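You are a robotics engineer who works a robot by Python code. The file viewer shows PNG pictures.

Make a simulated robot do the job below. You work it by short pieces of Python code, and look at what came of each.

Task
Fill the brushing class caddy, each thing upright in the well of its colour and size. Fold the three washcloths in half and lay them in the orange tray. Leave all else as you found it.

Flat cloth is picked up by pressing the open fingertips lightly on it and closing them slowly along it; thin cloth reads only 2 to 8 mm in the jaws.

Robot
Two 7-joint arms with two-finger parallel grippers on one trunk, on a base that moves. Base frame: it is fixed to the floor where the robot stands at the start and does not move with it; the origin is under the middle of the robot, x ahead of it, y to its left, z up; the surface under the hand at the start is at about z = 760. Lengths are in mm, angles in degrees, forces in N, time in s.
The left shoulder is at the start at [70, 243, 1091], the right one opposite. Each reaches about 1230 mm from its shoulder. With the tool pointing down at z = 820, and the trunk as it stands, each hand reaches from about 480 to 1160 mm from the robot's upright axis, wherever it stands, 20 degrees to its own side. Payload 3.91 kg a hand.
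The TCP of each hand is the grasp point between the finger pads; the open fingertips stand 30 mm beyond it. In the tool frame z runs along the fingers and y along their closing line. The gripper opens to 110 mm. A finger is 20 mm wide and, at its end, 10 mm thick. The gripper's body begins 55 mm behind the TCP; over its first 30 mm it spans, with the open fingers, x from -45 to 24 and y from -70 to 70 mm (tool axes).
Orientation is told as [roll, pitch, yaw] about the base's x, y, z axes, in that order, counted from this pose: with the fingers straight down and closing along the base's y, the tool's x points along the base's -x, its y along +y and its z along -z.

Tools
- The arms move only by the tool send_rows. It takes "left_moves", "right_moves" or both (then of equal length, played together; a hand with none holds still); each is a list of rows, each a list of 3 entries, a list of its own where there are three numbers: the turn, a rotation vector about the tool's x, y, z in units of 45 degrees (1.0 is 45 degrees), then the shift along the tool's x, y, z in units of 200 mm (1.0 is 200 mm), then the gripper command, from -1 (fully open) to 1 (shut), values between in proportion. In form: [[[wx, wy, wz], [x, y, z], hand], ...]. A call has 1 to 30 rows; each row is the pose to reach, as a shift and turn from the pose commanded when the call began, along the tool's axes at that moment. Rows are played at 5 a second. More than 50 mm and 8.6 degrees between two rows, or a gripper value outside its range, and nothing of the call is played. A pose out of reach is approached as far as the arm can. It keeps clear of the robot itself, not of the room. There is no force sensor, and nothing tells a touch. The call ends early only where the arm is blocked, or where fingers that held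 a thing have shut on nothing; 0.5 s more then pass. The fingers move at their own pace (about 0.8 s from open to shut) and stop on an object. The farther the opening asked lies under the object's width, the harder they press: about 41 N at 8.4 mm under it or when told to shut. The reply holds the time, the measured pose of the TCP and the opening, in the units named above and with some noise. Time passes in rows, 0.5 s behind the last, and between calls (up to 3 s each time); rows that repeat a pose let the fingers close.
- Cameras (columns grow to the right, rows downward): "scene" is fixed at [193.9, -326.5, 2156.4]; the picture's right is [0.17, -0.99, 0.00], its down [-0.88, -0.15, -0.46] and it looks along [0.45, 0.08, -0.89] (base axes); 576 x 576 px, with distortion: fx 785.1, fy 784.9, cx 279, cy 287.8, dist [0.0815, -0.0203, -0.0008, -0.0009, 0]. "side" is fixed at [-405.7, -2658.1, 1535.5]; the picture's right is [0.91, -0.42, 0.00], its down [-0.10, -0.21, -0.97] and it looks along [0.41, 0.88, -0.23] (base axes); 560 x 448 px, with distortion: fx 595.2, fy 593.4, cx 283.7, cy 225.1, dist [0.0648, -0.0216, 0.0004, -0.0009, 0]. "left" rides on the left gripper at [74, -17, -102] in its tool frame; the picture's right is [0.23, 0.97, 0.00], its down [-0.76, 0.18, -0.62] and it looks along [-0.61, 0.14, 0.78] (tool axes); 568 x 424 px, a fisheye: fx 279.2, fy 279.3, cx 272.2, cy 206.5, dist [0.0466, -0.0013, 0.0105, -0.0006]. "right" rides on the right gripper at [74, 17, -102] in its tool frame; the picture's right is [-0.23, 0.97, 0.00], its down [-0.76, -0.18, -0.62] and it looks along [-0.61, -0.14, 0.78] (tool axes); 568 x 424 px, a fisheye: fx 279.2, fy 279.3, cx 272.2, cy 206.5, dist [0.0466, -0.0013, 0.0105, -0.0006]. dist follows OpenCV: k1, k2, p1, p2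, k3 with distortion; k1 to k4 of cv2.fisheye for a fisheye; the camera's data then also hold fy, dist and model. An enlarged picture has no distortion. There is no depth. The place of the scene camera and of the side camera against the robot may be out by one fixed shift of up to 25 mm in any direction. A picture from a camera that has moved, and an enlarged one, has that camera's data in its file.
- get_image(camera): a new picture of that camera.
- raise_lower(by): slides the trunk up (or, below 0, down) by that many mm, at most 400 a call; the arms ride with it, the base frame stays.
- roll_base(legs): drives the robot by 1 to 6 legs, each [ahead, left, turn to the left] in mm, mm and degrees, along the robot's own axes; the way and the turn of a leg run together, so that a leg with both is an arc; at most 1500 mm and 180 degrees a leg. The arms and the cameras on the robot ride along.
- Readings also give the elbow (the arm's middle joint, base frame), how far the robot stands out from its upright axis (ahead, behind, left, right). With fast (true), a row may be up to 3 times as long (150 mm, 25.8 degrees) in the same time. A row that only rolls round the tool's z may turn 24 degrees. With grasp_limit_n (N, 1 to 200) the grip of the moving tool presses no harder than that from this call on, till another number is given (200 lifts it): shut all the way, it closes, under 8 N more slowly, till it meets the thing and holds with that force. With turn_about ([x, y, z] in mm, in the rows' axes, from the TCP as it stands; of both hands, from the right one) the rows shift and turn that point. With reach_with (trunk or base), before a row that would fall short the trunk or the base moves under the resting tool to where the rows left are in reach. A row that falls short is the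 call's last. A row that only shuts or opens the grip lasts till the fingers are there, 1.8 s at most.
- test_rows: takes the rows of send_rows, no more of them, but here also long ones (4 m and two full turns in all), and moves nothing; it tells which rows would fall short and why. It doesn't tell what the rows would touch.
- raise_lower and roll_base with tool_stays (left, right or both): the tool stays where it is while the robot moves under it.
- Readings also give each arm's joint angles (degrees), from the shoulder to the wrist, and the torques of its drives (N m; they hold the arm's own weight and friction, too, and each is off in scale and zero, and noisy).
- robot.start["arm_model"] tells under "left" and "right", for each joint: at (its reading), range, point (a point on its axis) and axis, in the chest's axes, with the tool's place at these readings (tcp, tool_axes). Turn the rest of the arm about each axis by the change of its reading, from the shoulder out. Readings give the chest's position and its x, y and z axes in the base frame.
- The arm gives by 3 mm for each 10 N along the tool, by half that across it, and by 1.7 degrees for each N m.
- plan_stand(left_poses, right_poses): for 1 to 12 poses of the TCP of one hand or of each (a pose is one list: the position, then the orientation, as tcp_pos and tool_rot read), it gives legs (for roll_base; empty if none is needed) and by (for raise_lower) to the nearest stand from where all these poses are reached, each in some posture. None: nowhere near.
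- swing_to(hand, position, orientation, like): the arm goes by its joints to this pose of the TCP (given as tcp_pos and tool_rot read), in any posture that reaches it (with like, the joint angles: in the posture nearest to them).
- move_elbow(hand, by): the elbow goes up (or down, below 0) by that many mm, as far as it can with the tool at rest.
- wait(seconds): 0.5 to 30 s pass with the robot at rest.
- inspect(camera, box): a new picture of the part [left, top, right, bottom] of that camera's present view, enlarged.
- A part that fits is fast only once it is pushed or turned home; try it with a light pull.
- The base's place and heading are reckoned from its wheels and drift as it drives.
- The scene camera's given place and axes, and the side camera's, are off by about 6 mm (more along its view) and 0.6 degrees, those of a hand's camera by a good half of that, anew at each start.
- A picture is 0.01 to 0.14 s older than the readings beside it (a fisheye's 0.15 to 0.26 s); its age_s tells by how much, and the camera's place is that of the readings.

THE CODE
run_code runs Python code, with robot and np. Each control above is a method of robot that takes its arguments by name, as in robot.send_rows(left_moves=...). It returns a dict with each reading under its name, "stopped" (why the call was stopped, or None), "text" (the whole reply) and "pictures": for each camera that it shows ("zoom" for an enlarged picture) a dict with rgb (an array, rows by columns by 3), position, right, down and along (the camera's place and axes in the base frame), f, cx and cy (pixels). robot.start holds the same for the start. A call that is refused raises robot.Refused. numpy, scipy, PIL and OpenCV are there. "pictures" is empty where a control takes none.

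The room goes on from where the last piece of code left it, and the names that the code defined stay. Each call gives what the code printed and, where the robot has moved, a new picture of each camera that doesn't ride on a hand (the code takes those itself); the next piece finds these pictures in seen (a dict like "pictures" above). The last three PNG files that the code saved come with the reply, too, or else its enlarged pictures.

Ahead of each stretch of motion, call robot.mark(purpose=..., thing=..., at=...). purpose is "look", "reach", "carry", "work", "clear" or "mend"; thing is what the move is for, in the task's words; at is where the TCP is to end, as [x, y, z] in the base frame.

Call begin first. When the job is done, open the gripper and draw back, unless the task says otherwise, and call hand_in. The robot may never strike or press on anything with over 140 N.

Request:
begin()

```text
The code runs in /workdir/runs/start0.
t: 0.0
left_tcp_pos: [904.8, 141.2, 1049.9]
left_tool_rot: [0.1, 0.1, 0.0]
left_gripper_width: 109.8
left_joint angles: [99.6, 31.5, -88.0, 80.1, -83.4, 97.9, -130.8]
left_joint torques: [57.23, 1.89, 18.18, 1.71, -0.28, 0.41, 0.06]
left_elbow: [543.0, 494.0, 1172.0]
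right_tcp_pos: [664.5, -595.6, 1001.6]
right_tool_rot: [0.0, 0.0, 0.0]
right_gripper_width: 109.8
right_joint angles: [-20.2, 113.7, 15.1, 105.5, 109.7, -77.6, 20.8]
right_joint torques: [34.29, 34.82, 11.21, -2.71, 0.16, -0.36, -0.41]
right_elbow: [182.0, -734.0, 1291.0]
trunk travel left (down, up): [-536.0, 404.0]
robot x, y, heading: [1.5, -2.6, 0.1]
stands out: [960.0, 270.0, 580.0, 830.0]
chest position: [10.0, -3.0, 1089.8]
chest axes: [[1.0, 0.0002, -0.0092], [-0.0001, 1.0, 0.0027], [0.0092, -0.0027, 1.0]]
at 0 s; pictures: scene, side
```

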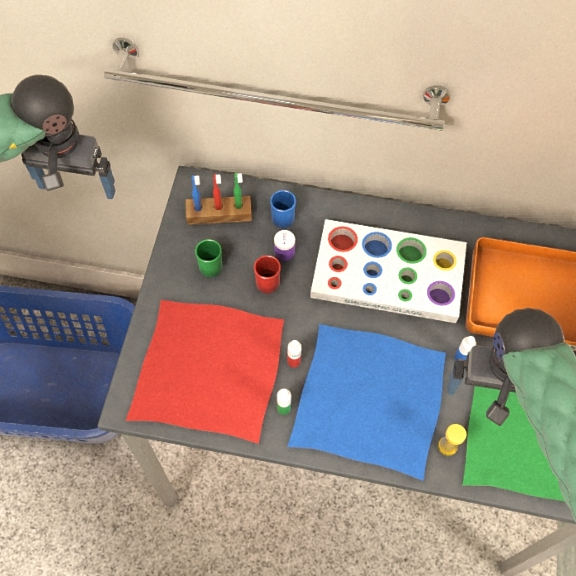

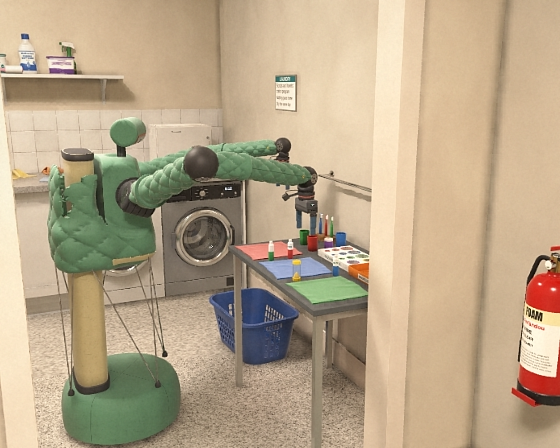

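```python
import numpy as np, cv2
from PIL import Image
print(robot.start.keys())
print({k:v for k,v in robot.start.items() if k not in ('pictures','text')})
for k,p in robot.start['pictures'].items():
    print(k,{a:b for a,b in p.items() if a!='rgb'})
def save(p,name):
    Image.fromarray(p['rgb']).save(name)
r=robot.inspect(camera='scene',box=[170,160,330,320]); z1=r['pictures']['zoom']; save(z1,'a.png'); print({a:b for a,b in z1.items() if a!='rgb'}, z1['rgb'].shape)
r=robot.inspect(camera='scene',box=[300,190,480,370]); z2=r['pictures']['zoom']; save(z2,'b.png')
r=robot.inspect(camera='side',box=[230,180,380,330]); z3=r['pictures']['zoom']; save(z3,'c.png')
```

```text
dict_keys(['stopped', 'text', 't', 'left_tcp_pos', 'left_tool_rot', 'left_gripper_width', 'left_joint angles', 'left_joint torques', 'left_elbow', 'right_tcp_pos', 'right_tool_rot', 'right_gripper_width', 'right_joint angles', 'right_joint torques', 'right_elbow', 'trunk travel left (down, up)', 'robot x, y, heading', 'stands out', 'chest position', 'chest axes', 'pictures', 'arm_model'])
{'stopped': None, 't': 0.0, 'left_tcp_pos': [904.8, 141.2, 1049.9], 'left_tool_rot': [0.1, 0.1, 0.0], 'left_gripper_width': 109.8, 'left_joint angles': [99.6, 31.5, -88.0, 80.1, -83.4, 97.9, -130.8], 'left_joint torques': [57.23, 1.89, 18.18, 1.71, -0.28, 0.41, 0.06], 'left_elbow': [543.0, 494.0, 1172.0], 'right_tcp_pos': [664.5, -595.6, 1001.6], 'right_tool_rot': [0.0, 0.0, 0.0], 'right_gripper_width': 109.8, 'right_joint angles': [-20.2, 113.7, 15.1, 105.5, 109.7, -77.6, 20.8], 'right_joint torques': [34.29, 34.82, 11.21, -2.71, 0.16, -0.36, -0.41], 'right_elbow': [182.0, -734.0, 1291.0], 'trunk travel left (down, up)': [-536.0, 404.0], 'robot x, y, heading': [1.5, -2.6, 0.1], 'stands out': [960.0, 270.0, 580.0, 830.0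], 'chest position': [10.0, -3.0, 1089.8], 'chest axes': [[1.0, 0.0002, -0.0092], [-0.0001, 1.0, 0.0027], [0.0092, -0.0027, 1.0]], 'arm_model': {'left': {'at': [99.58, 31.53, -87.96, 80.1, -83.4, 97.95, -130.82], 'range': [[-66.0, 170.0], [-23.0, 147.0], [-147.0, 147.0], [2.0, 144.0], [-164.0, 164.0], [-115.0, 115.0], [-172.0, 172.0]], 'point': [[60.0, 158.8, 0.9], [60.0, 245.5, 0.6], [196.1, 330.4, 24.7], [532.6, 496.9, 85.6], [663.1, 401.8, 114.6], [882.0, 147.6, 166.4], [883.0, 147.4, 111.4]], 'axis': [[0.0, -1.0, 0.0027], [-0.1755, 0.0027, 0.9845], [-0.8391, -0.5233, -0.1482], [0.1937, -0.033, -0.9805], [-0.6449, 0.7489, -0.1526], [0.7567, 0.6537, 0.0103], [-0.0173, 0.0043, 0.9998]], 'slides': [False, False, False, False, False, False, False], 'tcp': [885.3, 146.8, -23.6], 'tool_axes': [[-0.9999, -0.0001, -0.0173], [0.0, 1.0, -0.0043], [0.0173, -0.0043, -0.9998]]}, 'right': {'at': [-20.21, 113.74, 15.1, 105.54, 109.69, -77.65, 20.77], 'range': [[-66.0, 170.0], [-23.0, 147.0], [-147.0, 147.0], [2.0, 144.0], [-164.0, 164.0], [-115.0, 115.0], [-172.0, 172.0]], 'point': [[60.0, -152.9, 1.7], [60.0, -239.5, 2.0], [81.9, -387.9, 63.8], [170.0, -730.2, 204.5], [331.1, -706.6, 185.3], [642.4, -589.3, 117.7], [643.4, -589.5, 62.7]], 'axis': [[0.0, -1.0, 0.0027], [-0.9416, 0.0009, 0.3368], [0.1355, -0.9144, 0.3815], [0.0523, 0.3911, 0.9189], [0.9169, 0.3457, -0.1993], [0.3548, -0.9349, 0.011], [0.0179, -0.005, -0.9998]], 'slides': [False, False, False, False, False, False, False], 'tcp': [645.8, -590.2, -72.3], 'tool_axes': [[-0.9998, -0.0004, -0.0179], [-0.0003, 1.0, -0.005], [0.0179, -0.005, -0.9998]]}}}
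scene {'position': array([ 193.9, -326.5, 2156.4]), 'right': array([ 0.1679, -0.9858,  0.    ]), 'down': array([-0.8765, -0.1493, -0.4578]), 'along': array([ 0.4513,  0.0769, -0.8891]), 'f': 785.1, 'cx': 279.0, 'cy': 287.8, 'fy': 784.9, 'dist': array([ 0.0815, -0.0203, -0.0008, -0.0009,  0.    ]), 'model': 'radial', 'age_s': 0.084}
right {'position': array([ 590.3, -578.3, 1103. ]), 'right': array([0.226 , 0.9742, 0.002 ]), 'down': array([ 0.7615, -0.178 ,  0.6233]), 'along': array([ 0.6075, -0.1393, -0.782 ]), 'f': 279.2, 'cx': 272.2, 'cy': 206.5, 'fy': 279.3, 'dist': array([ 0.0466, -0.0013,  0.0105, -0.0006]), 'model': 'fisheye', 'age_s': 0.154}
left {'position': array([ 829.9,  124.1, 1151.4]), 'right': array([-0.2281,  0.9736,  0.0025]), 'down': array([0.7614, 0.1768, 0.6238]), 'along': array([ 0.6068,  0.1442, -0.7817]), 'f': 279.2, 'cx': 272.2, 'cy': 206.5, 'fy': 279.3, 'dist': array([ 0.0466, -0.0013,  0.0105, -0.0006]), 'model': 'fisheye', 'age_s': 0.171}
side {'position': array([ -405.7, -2658.1,  1535.5]), 'right': array([ 0.9072, -0.4206,  0.    ]), 'down': array([-0.0955, -0.2059, -0.9739]), 'along': array([ 0.4096,  0.8836, -0.227 ]), 'f': 595.2, 'cx': 283.7, 'cy': 225.1, 'fy': 593.4, 'dist': array([ 0.0648, -0.0216,  0.0004, -0.0009,  0.    ]), 'model': 'radial', 'age_s': 0.093}
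{'position': array([ 193.9, -326.5, 2156.4]), 'right': array([ 0.1679, -0.9858,  0.    ]), 'down': array([-0.8765, -0.1493, -0.4578]), 'along': array([ 0.4513,  0.0769, -0.8891]), 'f': 2829.6, 'cx': 392.1, 'cy': 459.6, 'age_s': 0.084} (576, 576, 3)
at 0 s; pictures: a.png, b.png, c.png
```

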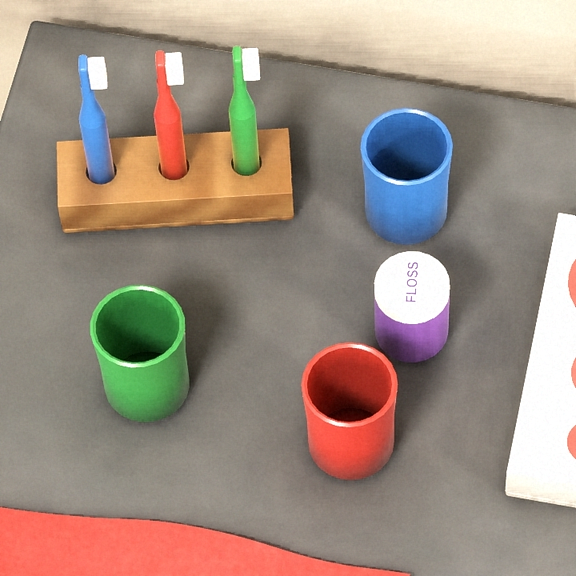

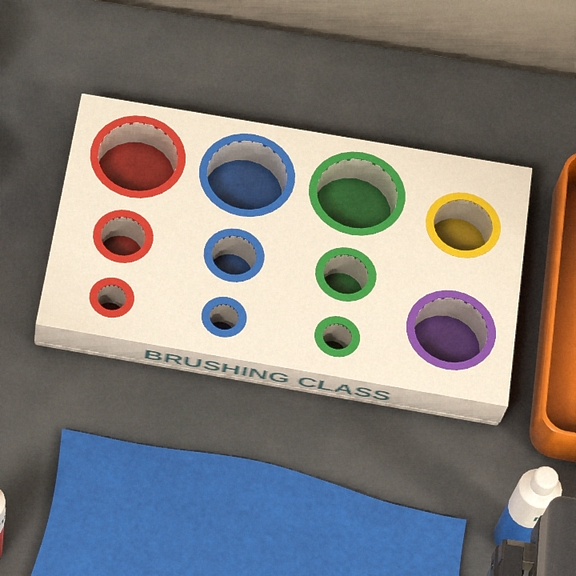

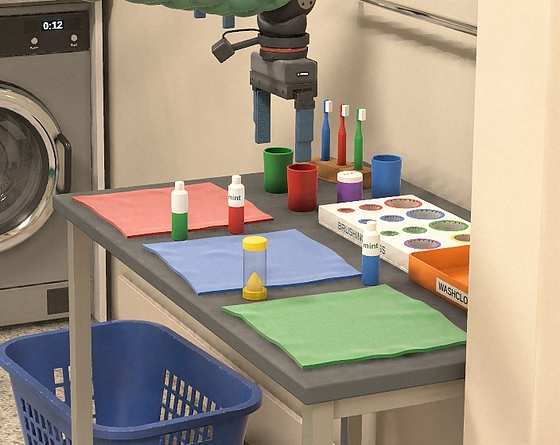

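```python
L0=robot.get_image(camera='left')['pictures']['left']; R0=robot.get_image(camera='right')['pictures']['right']
def up(p,name,s=2):
    im=Image.fromarray(p['rgb']); im.resize((int(im.width*s),int(im.height*s)),Image.LANCZOS).save(name)
up(L0,'a.png'); up(R0,'b.png')
z4=robot.inspect(camera='scene',box=[400,330,576,506])['pictures']['zoom']; save(z4,'c.png')
```

```text
at 0 s; pictures: a.png, b.png, c.png
```

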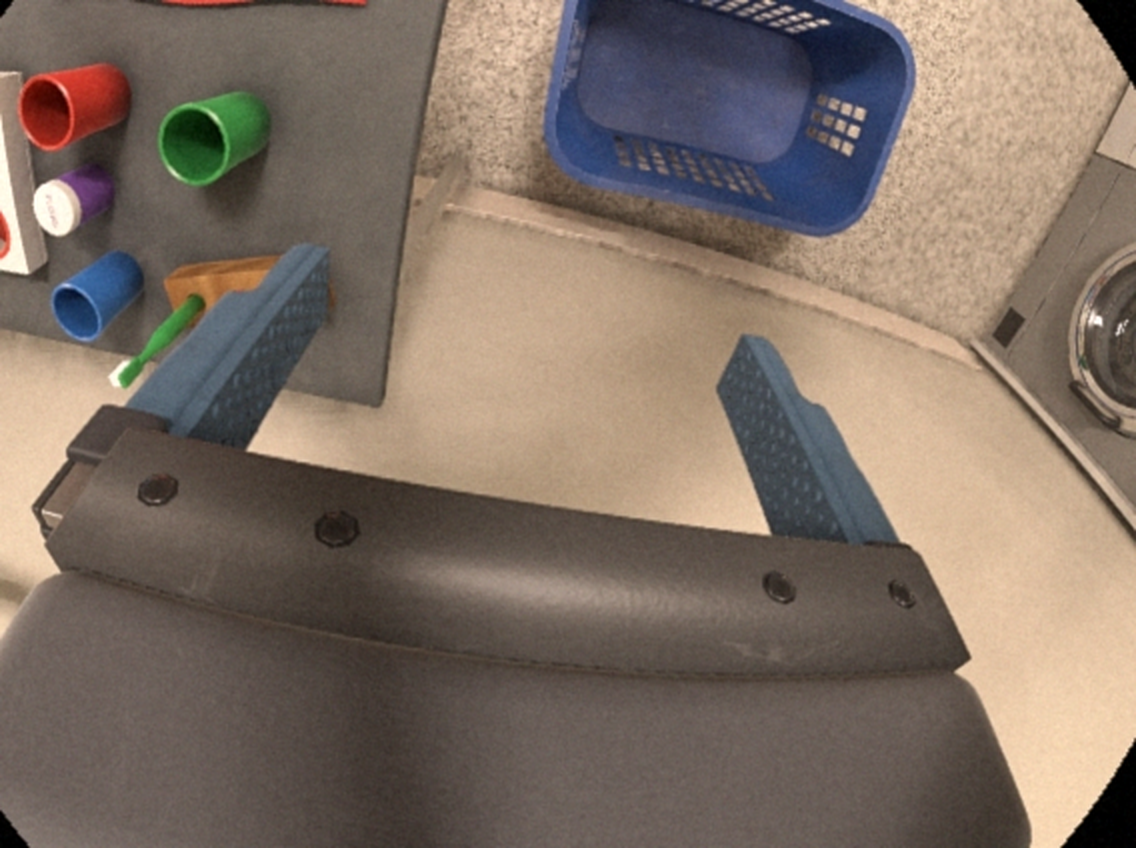

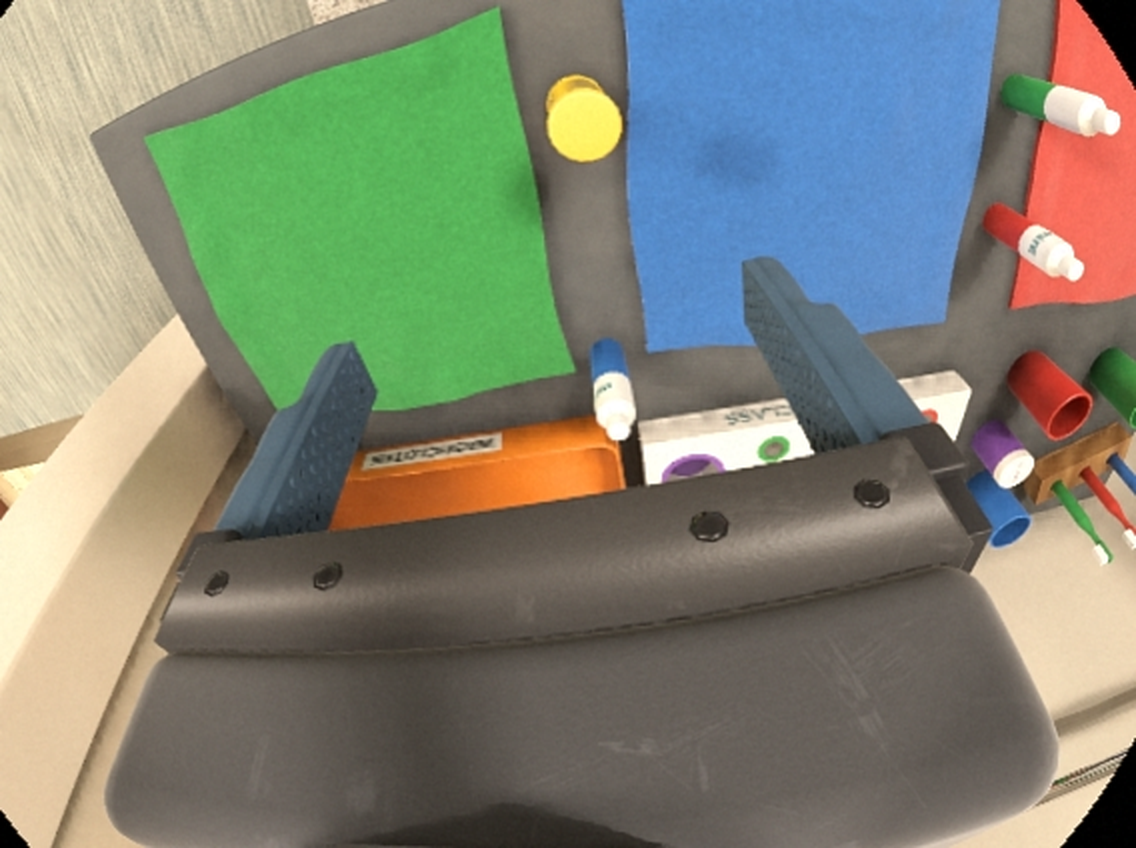

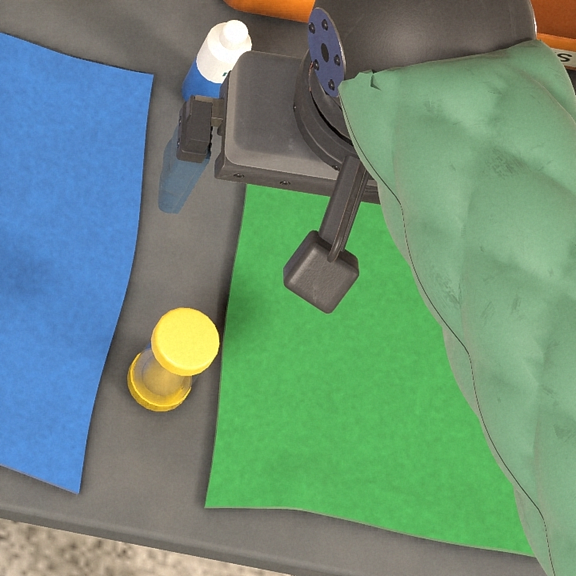

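```python
from scipy.spatial.transform import Rotation as Rot
from scipy.optimize import least_squares
S0=robot.start['pictures']['scene']; D0=robot.start['pictures']['side']
def axes(p):
    M=np.array([p['right'],p['down'],p['along']],float)
    U,_,Vt=np.linalg.svd(M); return U@Vt
def K(p): return np.array([[p['f'],0,p['cx']],[0,p.get('fy',p['f']),p['cy']],[0,0,1]],float)
def ray_c(p,uv):
    uv=np.array(uv,float).reshape(-1,1,2)
    m=p.get('model')
    if m=='fisheye':
        x=(uv[:,0,0]-p['cx'])/p['f']; y=(uv[:,0,1]-p['cy'])/p['fy']; td=np.hypot(x,y); th=td.copy(); k=p['dist']
        for _ in range(30):
            th=td/(1+k[0]*th**2+k[1]*th**4+k[2]*th**6+k[3]*th**8)
        s=np.sin(th)/np.maximum(td,1e-9)
        d=np.c_[x*s,y*s,np.cos(th)]
    else:
        n=cv2.undistortPoints(uv,K(p),np.array(p['dist']) if m=='radial' else None).reshape(-1,2)
        d=np.c_[n,np.ones(len(n))]
    return d/np.linalg.norm(d,axis=1)[:,None]
def ray(p,uv): return ray_c(p,uv)@axes(p)
def proj(p,X):
    X=np.array(X,float).reshape(-1,3); c=(X-p['position'])@axes(p).T
    m=p.get('model')
    if m=='fisheye':
        r=np.hypot(c[:,0],c[:,1]); th=np.arctan2(r,c[:,2]); k=p['dist']
        td=th*(1+k[0]*th**2+k[1]*th**4+k[2]*th**6+k[3]*th**8); s=td/np.maximum(r,1e-9)
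        x=c[:,0]*s; y=c[:,1]*s
    else:
        x=c[:,0]/c[:,2]; y=c[:,1]/c[:,2]
        if m=='radial':
            k1,k2,p1,p2,k3=p['dist']; r2=x*x+y*y; g=1+k1*r2+k2*r2**2+k3*r2**3
            x,y=x*g+2*p1*x*y+p2*(r2+2*x*x), y*g+p1*(r2+2*y*y)+2*p2*x*y
    return np.c_[p['f']*x+p['cx'],p.get('fy',p['f'])*y+p['cy']]
def hit(p,uv,z):
    d=ray(p,uv); t=(z-p['position'][2])/d[:,2]; return p['position']+d*t[:,None]
def tri(obs):
    A=np.zeros((3,3)); b=np.zeros(3); rs=[]
    for p,uv in obs:
        d=ray(p,uv)[0]; M=np.eye(3)-np.outer(d,d); A+=M; b+=M@p['position']; rs.append((M,p['position']))
    X=np.linalg.solve(A,b); return X,[round(float(np.linalg.norm(M@(X-o))),1) for M,o in rs]
np.set_printoptions(precision=1,suppress=True,linewidth=160)
def zoom(cam,box,name=None):
    z=robot.inspect(camera=cam,box=list(box))['pictures']['zoom']
    if name: save(z,name)
    return z
z5=zoom('scene',[100,280,320,500],'a.png')
z6=zoom('scene',[280,300,480,500],'b.png')
z7=zoom('scene',[440,200,576,336],'c.png')
print(hit(S0,[[179,167],[98,427],[576,515],[576,226]],760))
```

```text
[[1156.2   56.9  760. ]
 [ 566.    71.3  760. ]
 [ 555.4 -782.6  760. ]
 [1146.6 -785.5  760. ]]
at 0 s; pictures: a.png, b.png, c.png
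```

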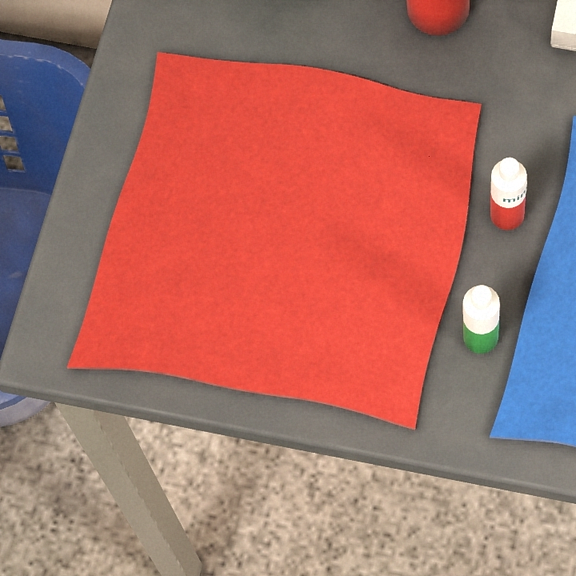

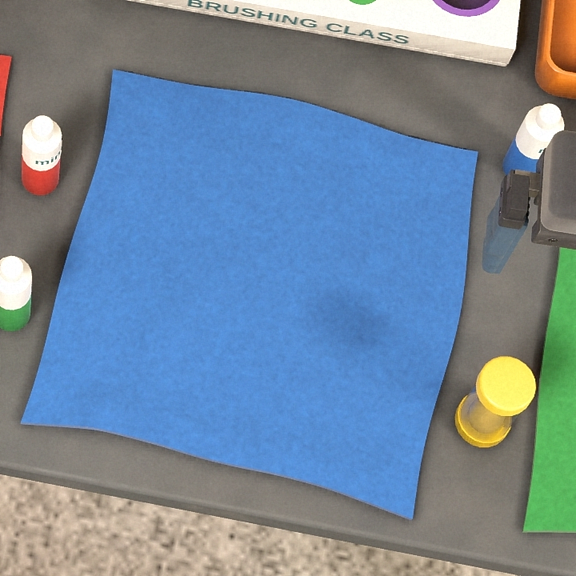

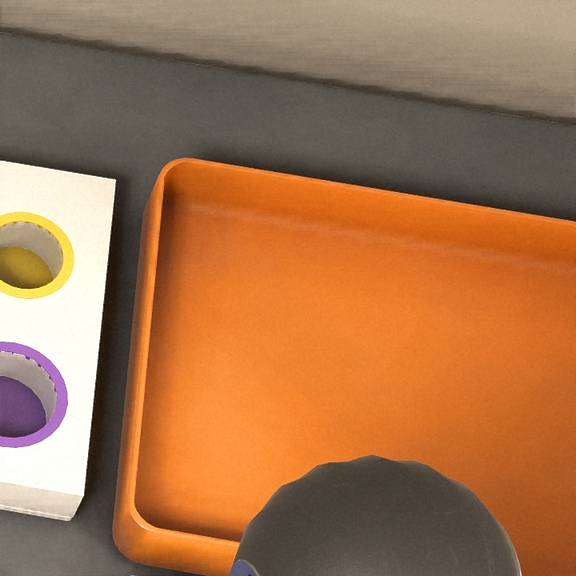

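```python
zl1=zoom('left',[0,10,150,200],'a.png')
zr1=zoom('right',[460,160,568,290],'b.png')
zr2=zoom('right',[450,20,568,170],'c.png')
for z in (zl1,zr1,zr2): print({a:b for a,b in z.items() if a!='rgb'}, z['rgb'].shape)
```

```text
{'position': array([ 829.9,  124.1, 1151.4]), 'right': array([-0.2,  1. ,  0. ]), 'down': array([0.8, 0.2, 0.6]), 'along': array([ 0.6,  0.1, -0.8]), 'f': 471.9, 'cx': 786.4, 'cy': 573.5, 'age_s': 0.171} (568, 568, 3)
{'position': array([ 590.3, -578.3, 1103. ]), 'right': array([0.2, 1. , 0. ]), 'down': array([ 0.8, -0.2,  0.6]), 'along': array([ 0.6, -0.1, -0.8]), 'f': 664.6, 'cx': -515.7, 'cy': 213.9, 'age_s': 0.154} (568, 568, 3)
{'position': array([ 590.3, -578.3, 1103. ]), 'right': array([0.2, 1. , 0. ]), 'down': array([ 0.8, -0.2,  0.6]), 'along': array([ 0.6, -0.1, -0.8]), 'f': 284.6, 'cx': -42.6, 'cy': 610.2, 'age_s': 0.154} (568, 568, 3)
at 0 s; pictures: a.png, b.png, c.png
```

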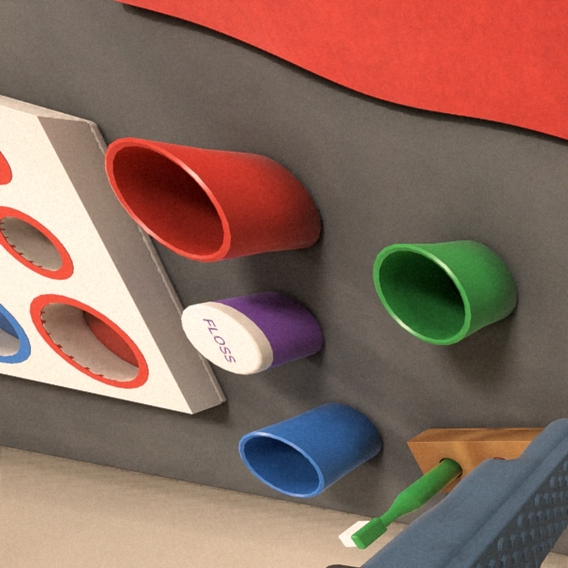

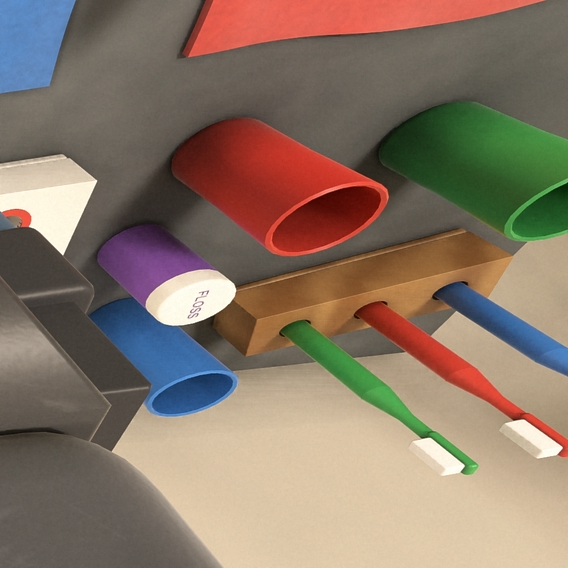

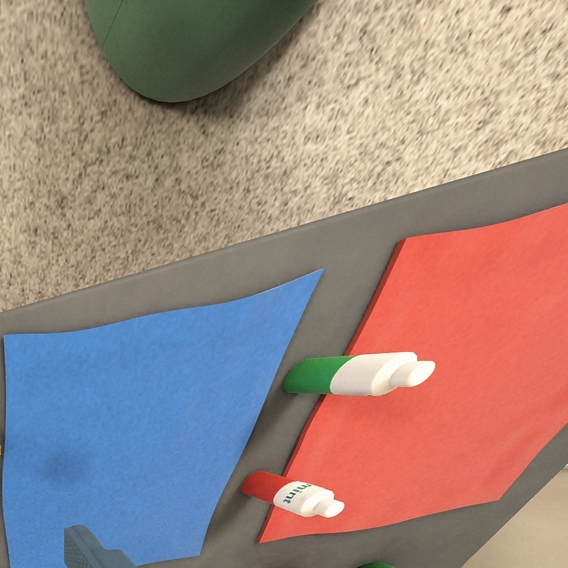

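```python
zr3=zoom('right',[230,0,370,100],'a.png')
zr4=zoom('right',[270,150,410,250],'b.png')
zs1=zoom('side',[285,200,365,280],'c.png')
for z in (zr3,zr4,zs1): print({a:b for a,b in z.items() if a!='rgb'}, z['rgb'].shape)
```

```text
{'position': array([ 590.3, -578.3, 1103. ]), 'right': array([0.2, 1. , 0. ]), 'down': array([ 0.8, -0.2,  0.6]), 'along': array([ 0.6, -0.1, -0.8]), 'f': 922.6, 'cx': 166.7, 'cy': 891.4, 'age_s': 0.154} (568, 568, 3)
{'position': array([ 590.3, -578.3, 1103. ]), 'right': array([0.2, 1. , 0. ]), 'down': array([ 0.8, -0.2,  0.6]), 'along': array([ 0.6, -0.1, -0.8]), 'f': 1040.4, 'cx': 8.1, 'cy': 310.5, 'age_s': 0.154} (568, 568, 3)
{'position': array([ -405.7, -2658.1,  1535.5]), 'right': array([ 0.9, -0.4,  0. ]), 'down': array([-0.1, -0.2, -1. ]), 'along': array([ 0.4,  0.9, -0.2]), 'f': 3305.0, 'cx': 50.9, 'cy': 139.7, 'age_s': 0.093} (445, 560, 3)
at 0 s; pictures: a.png, b.png, c.png
```

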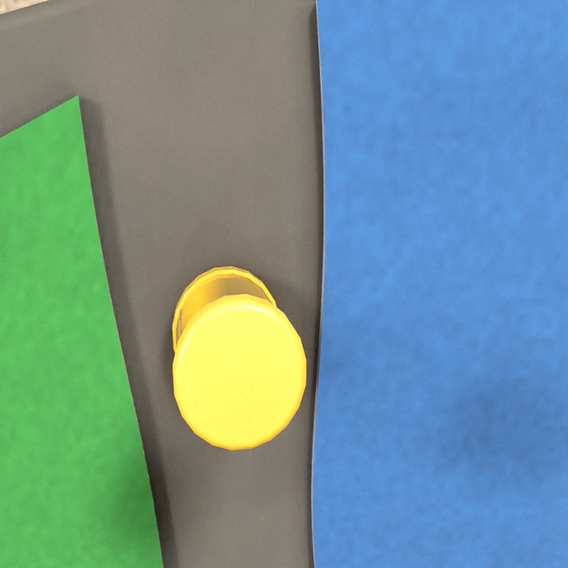

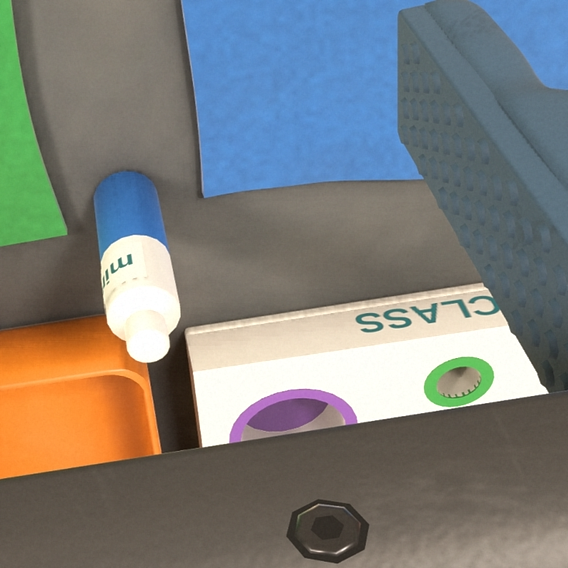

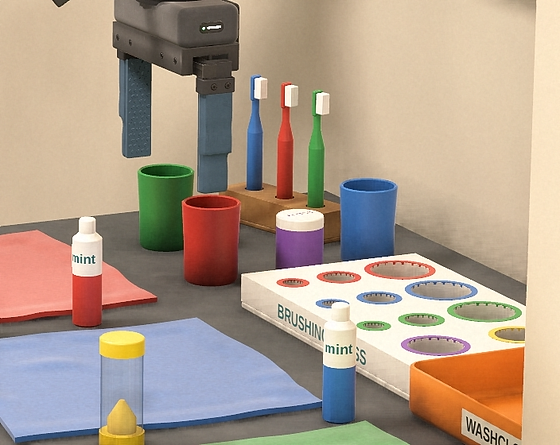

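```python
obsd={
'rc_fr':[('scene',z5,(481,103)),('right',zr1,(186,57)),('side',zs1,(157,296))],
'rc_nr':[('scene',z5,(415,429)),('right',zr2,(405,238))],
'bc_nl':[('scene',z6,(21,423)),('right',zr2,(323,268))],
'bc_fl':[('scene',z6,(113,70)),('right',zr1,(50,86))],
'bc_fr':[('scene',z6,(477,151)),('right',zr4,(204,196)),('side',zs1,(321,402))],
'bc_nr':[('scene',z4,(79,493)),('right',zr2,(5,335))],
'gc_nl':[('scene',z4,(205,507)),('right',zr3,(78,96))],
'cad_nl':[('scene',z2,(35,325)),('right',zr1,(97,180)),('left',zl1,(38,115)),('side',zs1,(241,274))],
'cad_fl':[('scene',z2,(82,94)),('left',zl1,(192,413))],
'cad_nr':[('scene',z2,(508,405)),('right',zr4,(192,370))],
'w_gs':[('scene',z2,(337,336)),('right',zr4,(459,381)),('side',zs1,(372,325))],
'w_rb':[('scene',z2,(138,156)),('left',zl1,(90,341)),('side',zs1,(399,269))],
'w_rm':[('scene',z2,(123,236)),('left',zl1,(35,242)),('side',zs1,(338,277))],
'cup_r':[('scene',z1,(350,385)),('left',zl1,(169,199)),('right',zr1,(326,219)),('side',zs1,(211,202))],
'cup_g':[('scene',z1,(138,326)),('left',zl1,(422,293)),('side',zs1,(165,170))],
'cup_b':[('scene',z1,(406.5,146.5)),('left',zl1,(281,464)),('right',zr1,(194,393)),('side',zs1,(367,185))],
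'floss':[('scene',z1,(412,284)),('left',zl1,(222,339)),('right',zr1,(197,300)),('side',zs1,(299,214))],
'timer':[('scene',z4,(186,338)),('right',zr3,(240,376)),('side',zs1,(121,337))],
'tube_r':[('scene',z5,(510,165)),('right',zr2,(333,508)),('side',zs1,(87,218))],
'tube_g':[('scene',z5,(482,293)),('right',zr2,(422,374))],
'tube_b':[('scene',z4,(235,29)),('right',zr4,(148,345)),('side',zs1,(340,304))],
'br_g':[('scene',z1,(237,48)),('left',zl1,(358,541)),('right',zr1,(472,468)),('side',zs1,(317,91))],
}
cams=['scene','side','left','right']
def corr(p,c):
    q=dict(p); R=Rot.from_rotvec(np.radians(c[3:])).as_matrix()
    q['position']=p['position']+c[:3]
    A=axes(p)@R.T
    q['right'],q['down'],q['along']=A; return q
names=list(obsd)
X0=np.array([tri([(p,uv) for c,p,uv in obsd[n]])[0] for n in names])
def res(x):
    C=x[:24].reshape(4,6); sh=x[24:27]; X=x[27:].reshape(-1,3); r=[]
    for i,n in enumerate(names):
        for c,p,uv in obsd[n]:
            cc=C[cams.index(c)].copy()
            if c in('scene','side'): cc[:3]+=sh
            q=corr(p,cc); d=ray(q,uv)[0]; v=X[i]-q['position']; r+=list(np.cross(d,v)/0.8)
    for k,c in enumerate(cams):
        s=(5,0.45) if k<2 else (2.5,0.25)
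        r+=list(C[k,:3]/s[0])+list(C[k,3:]/s[1])
    r+=list(sh/12)
    return np.array(r)
sol=least_squares(res,np.r_[np.zeros(27),X0.ravel()],loss='soft_l1')
C=sol.x[:24].reshape(4,6).copy(); C[:2,:3]+=sol.x[24:27]; CC=dict(zip(cams,C))
np.set_printoptions(precision=2)
print(C)
np.set_printoptions(precision=1)
for n in names: print(n,*tri([(corr(p,CC[c]),uv) for c,p,uv in obsd[n]]))
```

```text
[[-0.78 -8.89 -0.51 -0.   -0.01 -0.06]
 [ 4.74 -9.07 -2.54 -0.   -0.2  -0.08]
 [ 1.79 -0.64 -2.06  0.11  0.1   0.03]
 [-1.93  0.99  2.2  -0.06 -0.02 -0.08]]
rc_fr [ 832.9 -236.9  765.3] [0.1, 0.2, 0.3]
rc_nr [ 581.7 -232.7  766.3] [0.4, 0.4]
bc_nl [ 584.7 -284.3  766.5] [0.3, 0.3]
bc_fl [ 833.4 -306.4  767.3] [0.5, 0.5]
bc_fr [ 815.8 -552.1  763.9] [0.6, 0.4, 0.8]
bc_nr [ 565.9 -529.9  765.2] [0.4, 0.4]
gc_nl [ 570.1 -598.2  762.3] [0.1, 0.1]
cad_nl [ 889.9 -280.5  789.6] [0.9, 0.6, 0.5, 0.5]
cad_fl [1058.4 -285.3  790.3] [0.7, 0.7]
cad_nr [ 885.2 -568.5  785.2] [0.2, 0.2]
w_gs [ 912.  -462.4  789.8] [0.1, 0.1, 0.0]
w_rb [1017.5 -326.9  790.8] [0.3, 0.3, 0.3]
w_rm [ 959.2 -324.8  789.6] [0.2, 0.4, 0.3]
cup_r [ 906.7 -191.9  830.5] [0.1, 0.6, 0.7, 0.5]
cup_g [922.7 -72.6 830.9] [0.5, 0.5, 0.1]
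cup_b [1061.3 -196.5  831. ] [0.2, 0.3, 0.4, 0.1]
floss [ 983.1 -212.6  815.6] [0.4, 0.6, 1.0, 0.7]
timer [ 635.1 -568.3  841.9] [0.5, 0.6, 0.2]
tube_r [ 750.  -270.3  850.5] [0.8, 0.6, 0.3]
tube_g [ 655.7 -266.6  852.6] [0.2, 0.2]
tube_b [ 812.  -582.1  849.7] [0.6, 0.9, 0.4]
br_g [1062.3 -103.2  898.3] [1.8, 0.6, 0.6, 0.8]
at 0 s; pictures: none, as the robot has not moved
```

```python
def cz(cam,box,name=None): return corr(zoom(cam,box,name),CC[cam])
def ortho(p,x0,x1,y0,y1,z,s=4,grid=None):
    # top view: up = +x, right = -y
    xs=np.arange(x1,x0,-1/s); ys=np.arange(y1,y0,-1/s)
    Y,X=np.meshgrid(ys,xs); P=np.c_[X.ravel(),Y.ravel(),np.full(X.size,z)]
    uv=proj(p,P).astype(np.float32).reshape(X.shape+(2,))
    im=cv2.remap(p['rgb'],uv[...,0],uv[...,1],cv2.INTER_CUBIC)
    if grid:
        im=im.copy()
        for x in range(int(np.ceil(x0/grid)*grid),int(x1),grid):
            v=int((x1-x)*s); cv2.line(im,(0,v),(im.shape[1],v),(255,255,255),1); cv2.putText(im,str(x),(2,v-2),0,0.4,(0,0,0),1)
        for y in range(int(np.ceil(y0/grid)*grid),int(y1),grid):
            u=int((y1-y)*s); cv2.line(im,(u,0),(u,im.shape[0]),(255,255,255),1); cv2.putText(im,str(y),(u+2,12),0,0.4,(0,0,0),1)
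    return im
zA=cz('scene',[305,215,401,311]); zB=cz('scene',[378,225,474,321])
Image.fromarray(ortho(zA,880,1070,-440,-275,790,5)).save('a.png')
Image.fromarray(ortho(zB,875,1070,-580,-415,790,5)).save('b.png')
zC=cz('side',[305,225,365,285],'c.png')
```

```text
at 0 s; pictures: a.png, b.png, c.png
```

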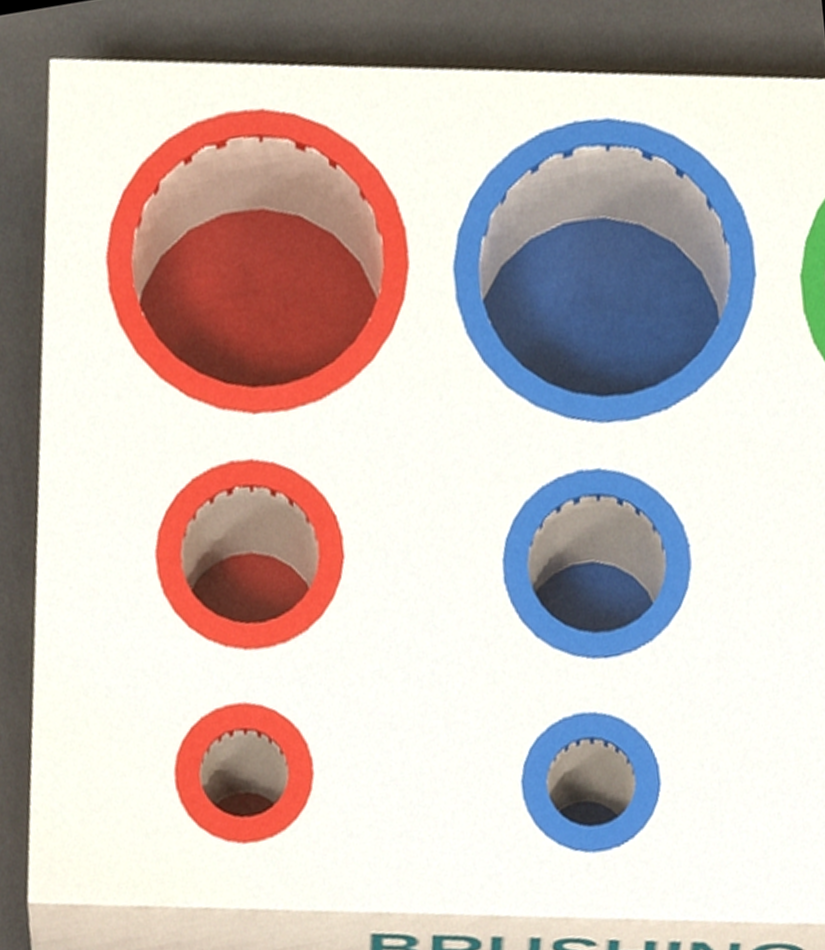

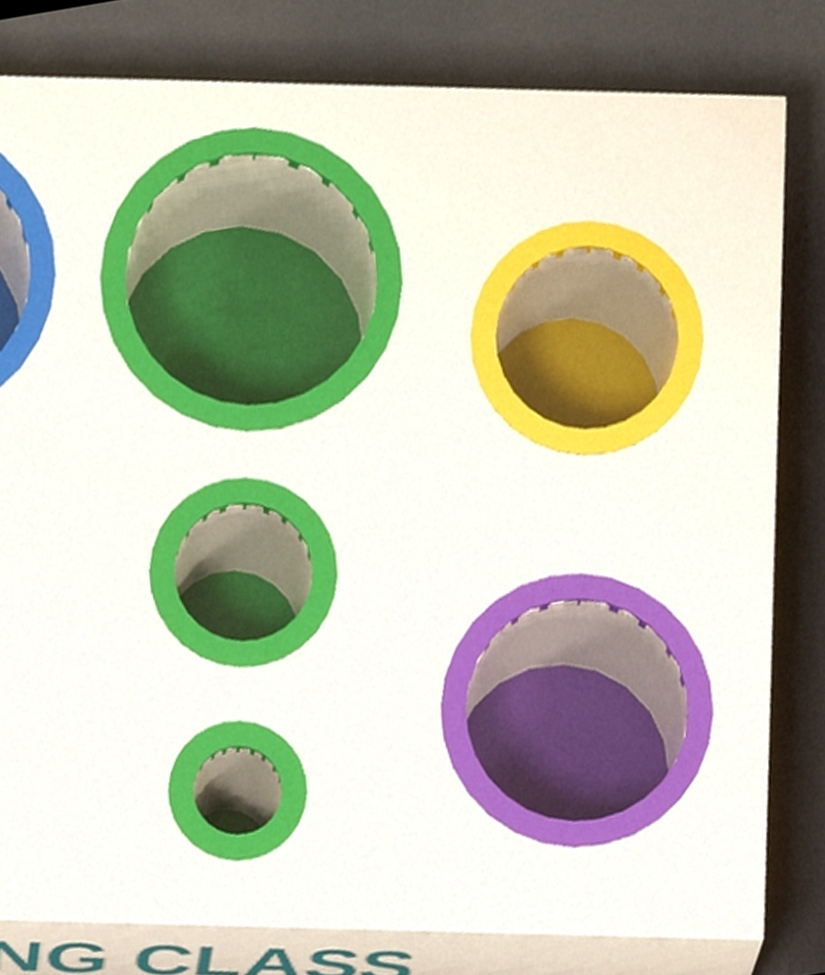

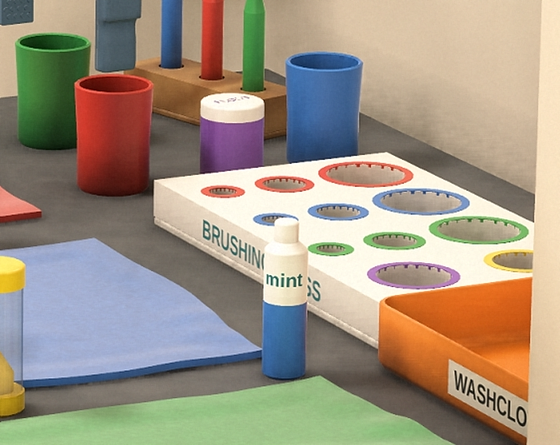

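```python
wells={'cup_r':(1017.8,-326.6),'cup_b':(1016.0,-395.9),'cup_g':(1014.2,-465.3),'tube_r':(959.2,-324.9),'tube_b':(957.4,-394.3),'tube_g':(955.6,-463.7),
'br_r':(915.5,-323.8),'br_b':(913.6,-393.2),'br_g':(912.0,-462.5),'timer':(1002.4,-532.4),'floss':(928.0,-530.4)}
def elev(p,c,hw,z0,z1,s=5,grid=10):
    # vertical plane through c facing the camera
    c=np.array(c[:2],float); n=c-p['position'][:2]; n/=np.linalg.norm(n); t=np.array([n[1],-n[0]])
    us=np.arange(-hw,hw,1/s); zs=np.arange(z1,z0,-1/s); U,Z=np.meshgrid(us,zs)
    P=np.c_[c[0]+U.ravel()*t[0],c[1]+U.ravel()*t[1],Z.ravel()]
    uv=proj(p,P).astype(np.float32).reshape(U.shape+(2,))
    im=cv2.remap(p['rgb'],uv[...,0],uv[...,1],cv2.INTER_CUBIC).copy()
    for z in range(int(np.ceil(z0/grid)*grid),int(z1),grid):
        v=int((z1-z)*s); cv2.line(im,(0,v),(12,v),(255,255,0),1); cv2.putText(im,str(z),(13,v+4),0,0.35,(255,255,0),1)
    for u in range(-int(hw//10)*10,int(hw)+1,10):
        k=int((u+hw)*s); cv2.line(im,(k,0),(k,10 if u else 25),(255,255,0),1); cv2.line(im,(k,im.shape[0]-(10 if u else 25)),(k,im.shape[0]),(255,255,0),1)
    return im
def around(cam,X,half):
    base={'scene':S0,'side':D0}[cam]
    u,v=proj(corr(base,CC[cam]),X)[0]
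    return cz(cam,[int(u-half),int(v-half),int(u+half),int(v+half)])
P={n:tri([(corr(p,CC[c]),uv) for c,p,uv in obsd[n]])[0] for n in names}
ims=[]
for n in ['cup_r','floss','timer','tube_r','tube_b']:
    z=around('side',np.r_[P[n][:2],810],40); ims.append(elev(z,P[n],30,745,870))
Image.fromarray(np.hstack(ims)).save('a.png')
z=around('side',np.r_[P['br_g'][:2],830],40); Image.fromarray(elev(z,P['br_g'],90,745,920)).save('b.png')
zD=cz('scene',[175,160,271,256],'c.png')
```

```text
at 0 s; pictures: a.png, b.png, c.png
```

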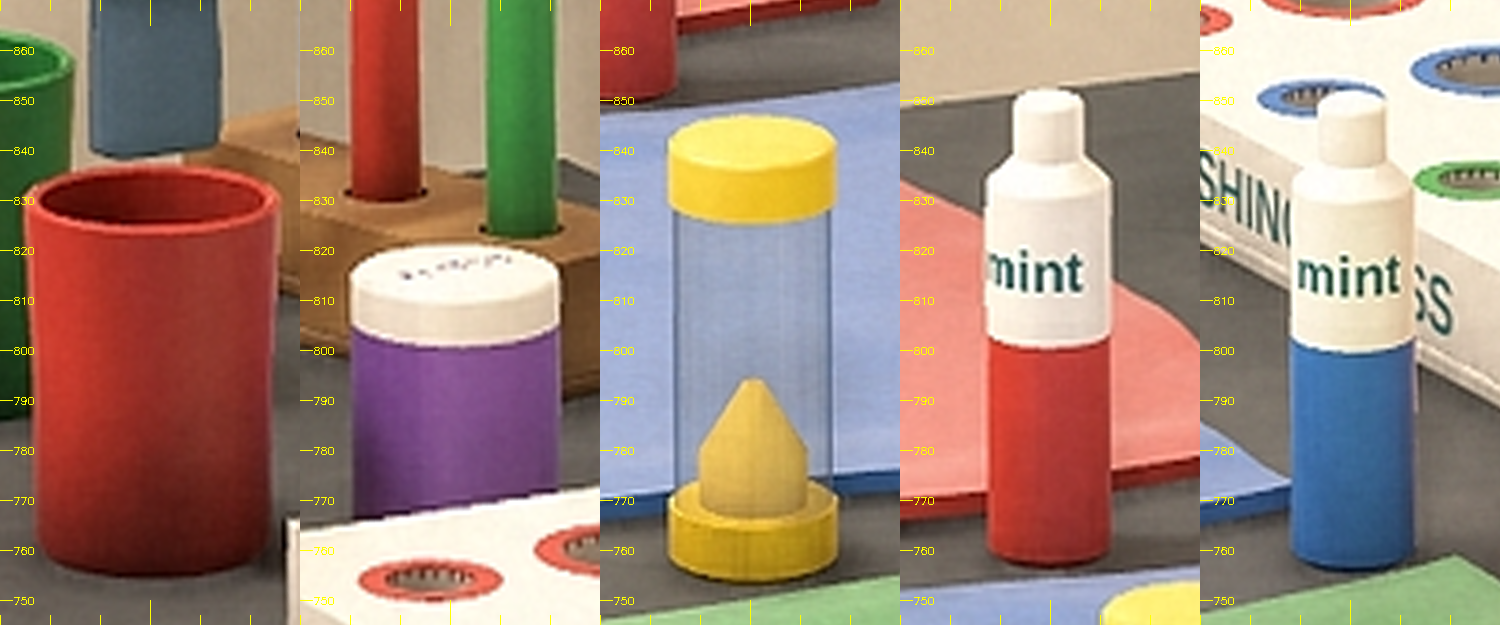

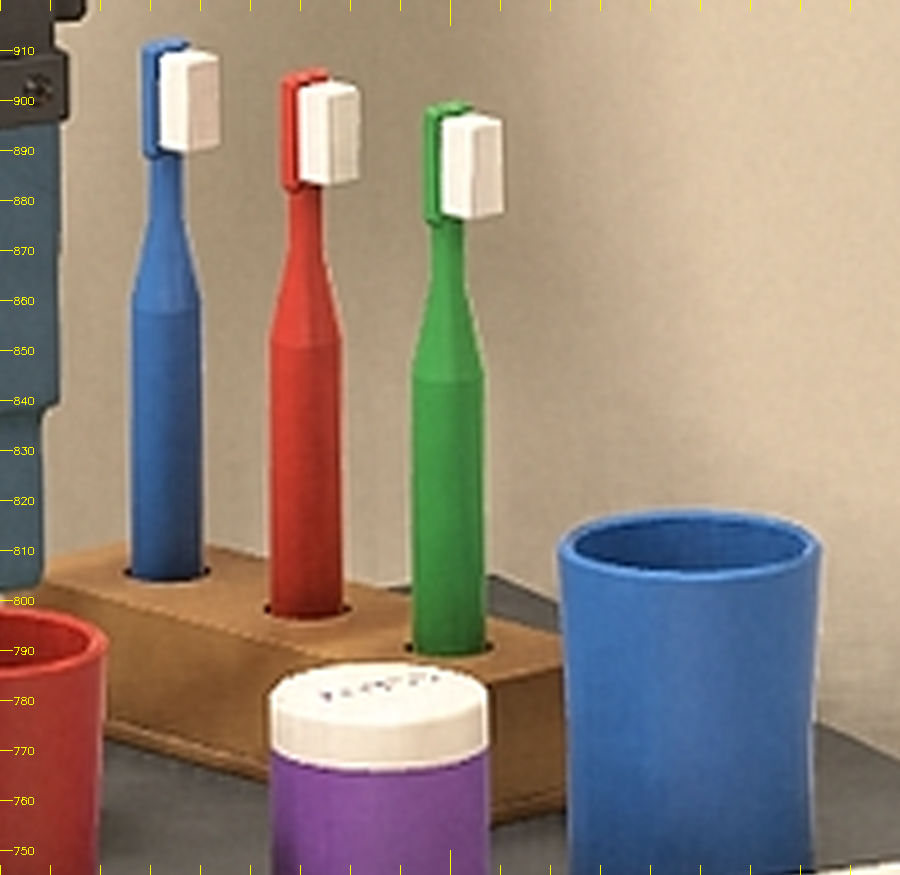

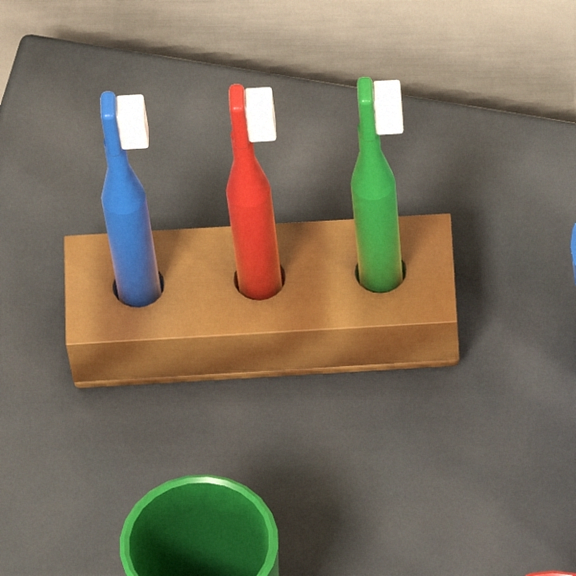

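```python
zE=cz('scene',[90,20,190,120]); zF=cz('side',[270,130,380,230]); zG=cz('scene',[380,60,480,160])
Image.fromarray(np.hstack([zE['rgb'],zG['rgb']])).save('a.png'); save(zF,'b.png')
zH=cz('side',[30,100,400,448],'c.png')
```

```text
at 0 s; pictures: a.png, b.png, c.png
```

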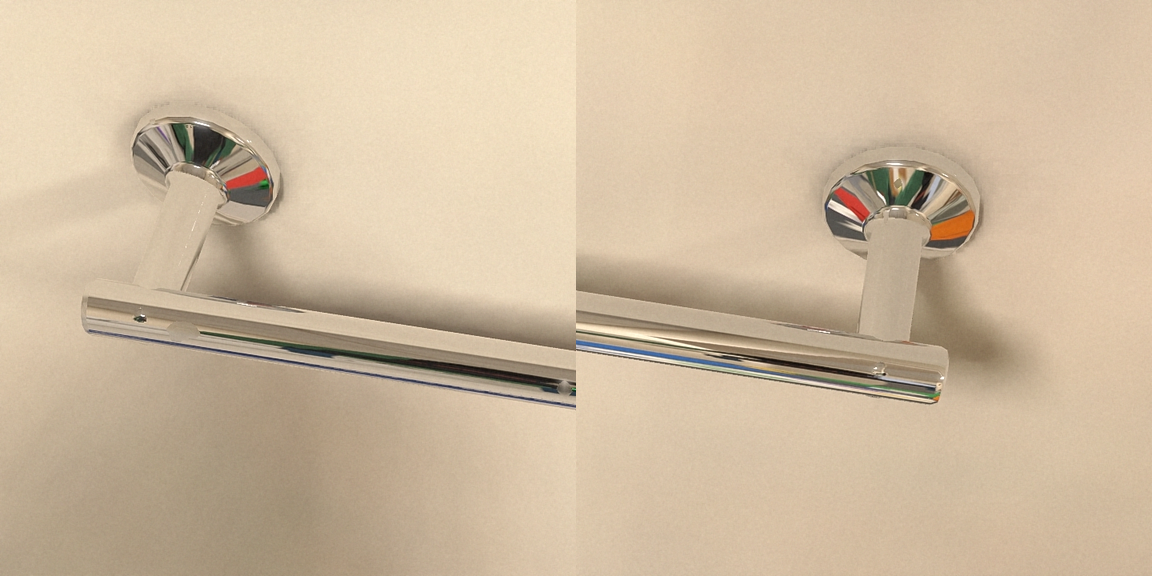

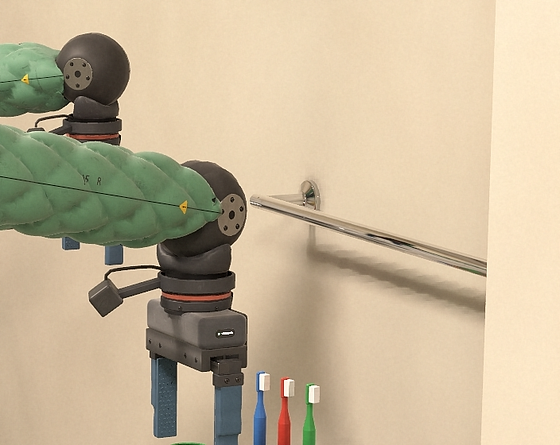

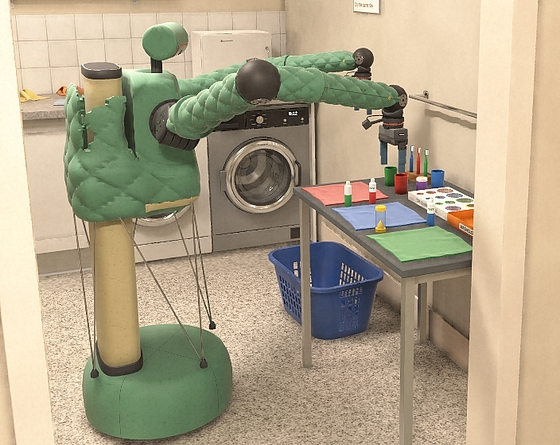

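```python
print('rail end',tri([(zE,(84,314)),(zF,(254,201))]))
print('rail boss',tri([(zE,(207,160)),(zF,(311,194))]))
Xr=tri([(zE,(84,314)),(zF,(254,201))])[0]
print('rail right end',hit(zG,(944-576,375),Xr[2]))
R0c=corr(R0,CC['right']); L0c=corr(L0,CC['left']); S0c=corr(S0,CC['scene']); D0c=corr(D0,CC['side'])
print('table near right',hit(R0c,(91/2,134/2),760), 'far left', hit(L0c,(381/2,405/2),760), hit(S0c,(98,427),760))
print('green cloth',hit(R0c,[(146/2,137/2),(500/2,8/2),(575/2,372/2),(275/2,408/2)],765))
print('brush holes',hit(zD,[(138,287),(260,279),(381,272)],790))
zs1c=corr(zs1,CC['side']); zr1c=corr(zr1,CC['right'])
for n,a,b in [('b',(108,95),(255,76)),('r',(237,87),(286,84)),('g',(366,80),(317,91))]:
    print(n,tri([(zD,a),(zs1c,b)]))
z7c=corr(z7,CC['scene'])
print('tray near-left rim',tri([(z7c,(135,527)),(corr(zr4,CC['right']),(140,374))]))
for zz in (795,800,805): print(zz,hit(z7c,[(165,160),(128,530),(575,222)],zz))
print('wall right', hit(R0c,[(180/2,315/2),(5,215)],0))
zI=cz('right',[0,0,200,300],'a.png')
zJ=cz('right',[150,190,330,280],'b.png')
```

```text
rail end (array([1113.9,  135.5, 1073. ]), [1.0, 1.0])
rail boss (array([1177.4,  110.9, 1080.3]), [2.5, 2.5])
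rail right end [[1101.  -470.1 1073. ]]
table near right [[ 542.7 -890.5  760. ]] far left [[1157.1   50.5  760. ]] [[565.7  61.8 760. ]]
green cloth [[ 564.8 -842.5  765. ]
 [ 571.2 -597.9  765. ]
 [ 820.3 -607.9  765. ]
 [ 796.7 -854.8  765. ]]
brush holes [[1041.6  -22.7  790. ]
 [1051.8  -63.4  790. ]
 [1061.6 -103.9  790. ]]
b (array([1042.8,  -22. ,  898.7]), [1.5, 1.5])
r (array([1053.4,  -62.3,  898. ]), [1.5, 1.5])
g (array([1062.8, -103.1,  898.6]), [1.3, 1.3])
tray near-left rim (array([ 861.6, -588.5,  807.6]), [0.2, 0.2])
795 [[1062.2 -593.9  795. ]
 [ 865.8 -587.7  795. ]
 [1060.3 -785.4  795. ]]
800 [[1059.  -592.9  800. ]
 [ 863.3 -586.8  800. ]
 [1057.1 -783.8  800. ]]
805 [[1055.8 -592.   805. ]
 [ 860.9 -585.9  805. ]
 [1053.9 -782.1  805. ]]
wall right [[  932.2 -1596.1     0. ]
 [ 1088.5 -2648.      0. ]]
at 0 s; pictures: a.png, b.png
```

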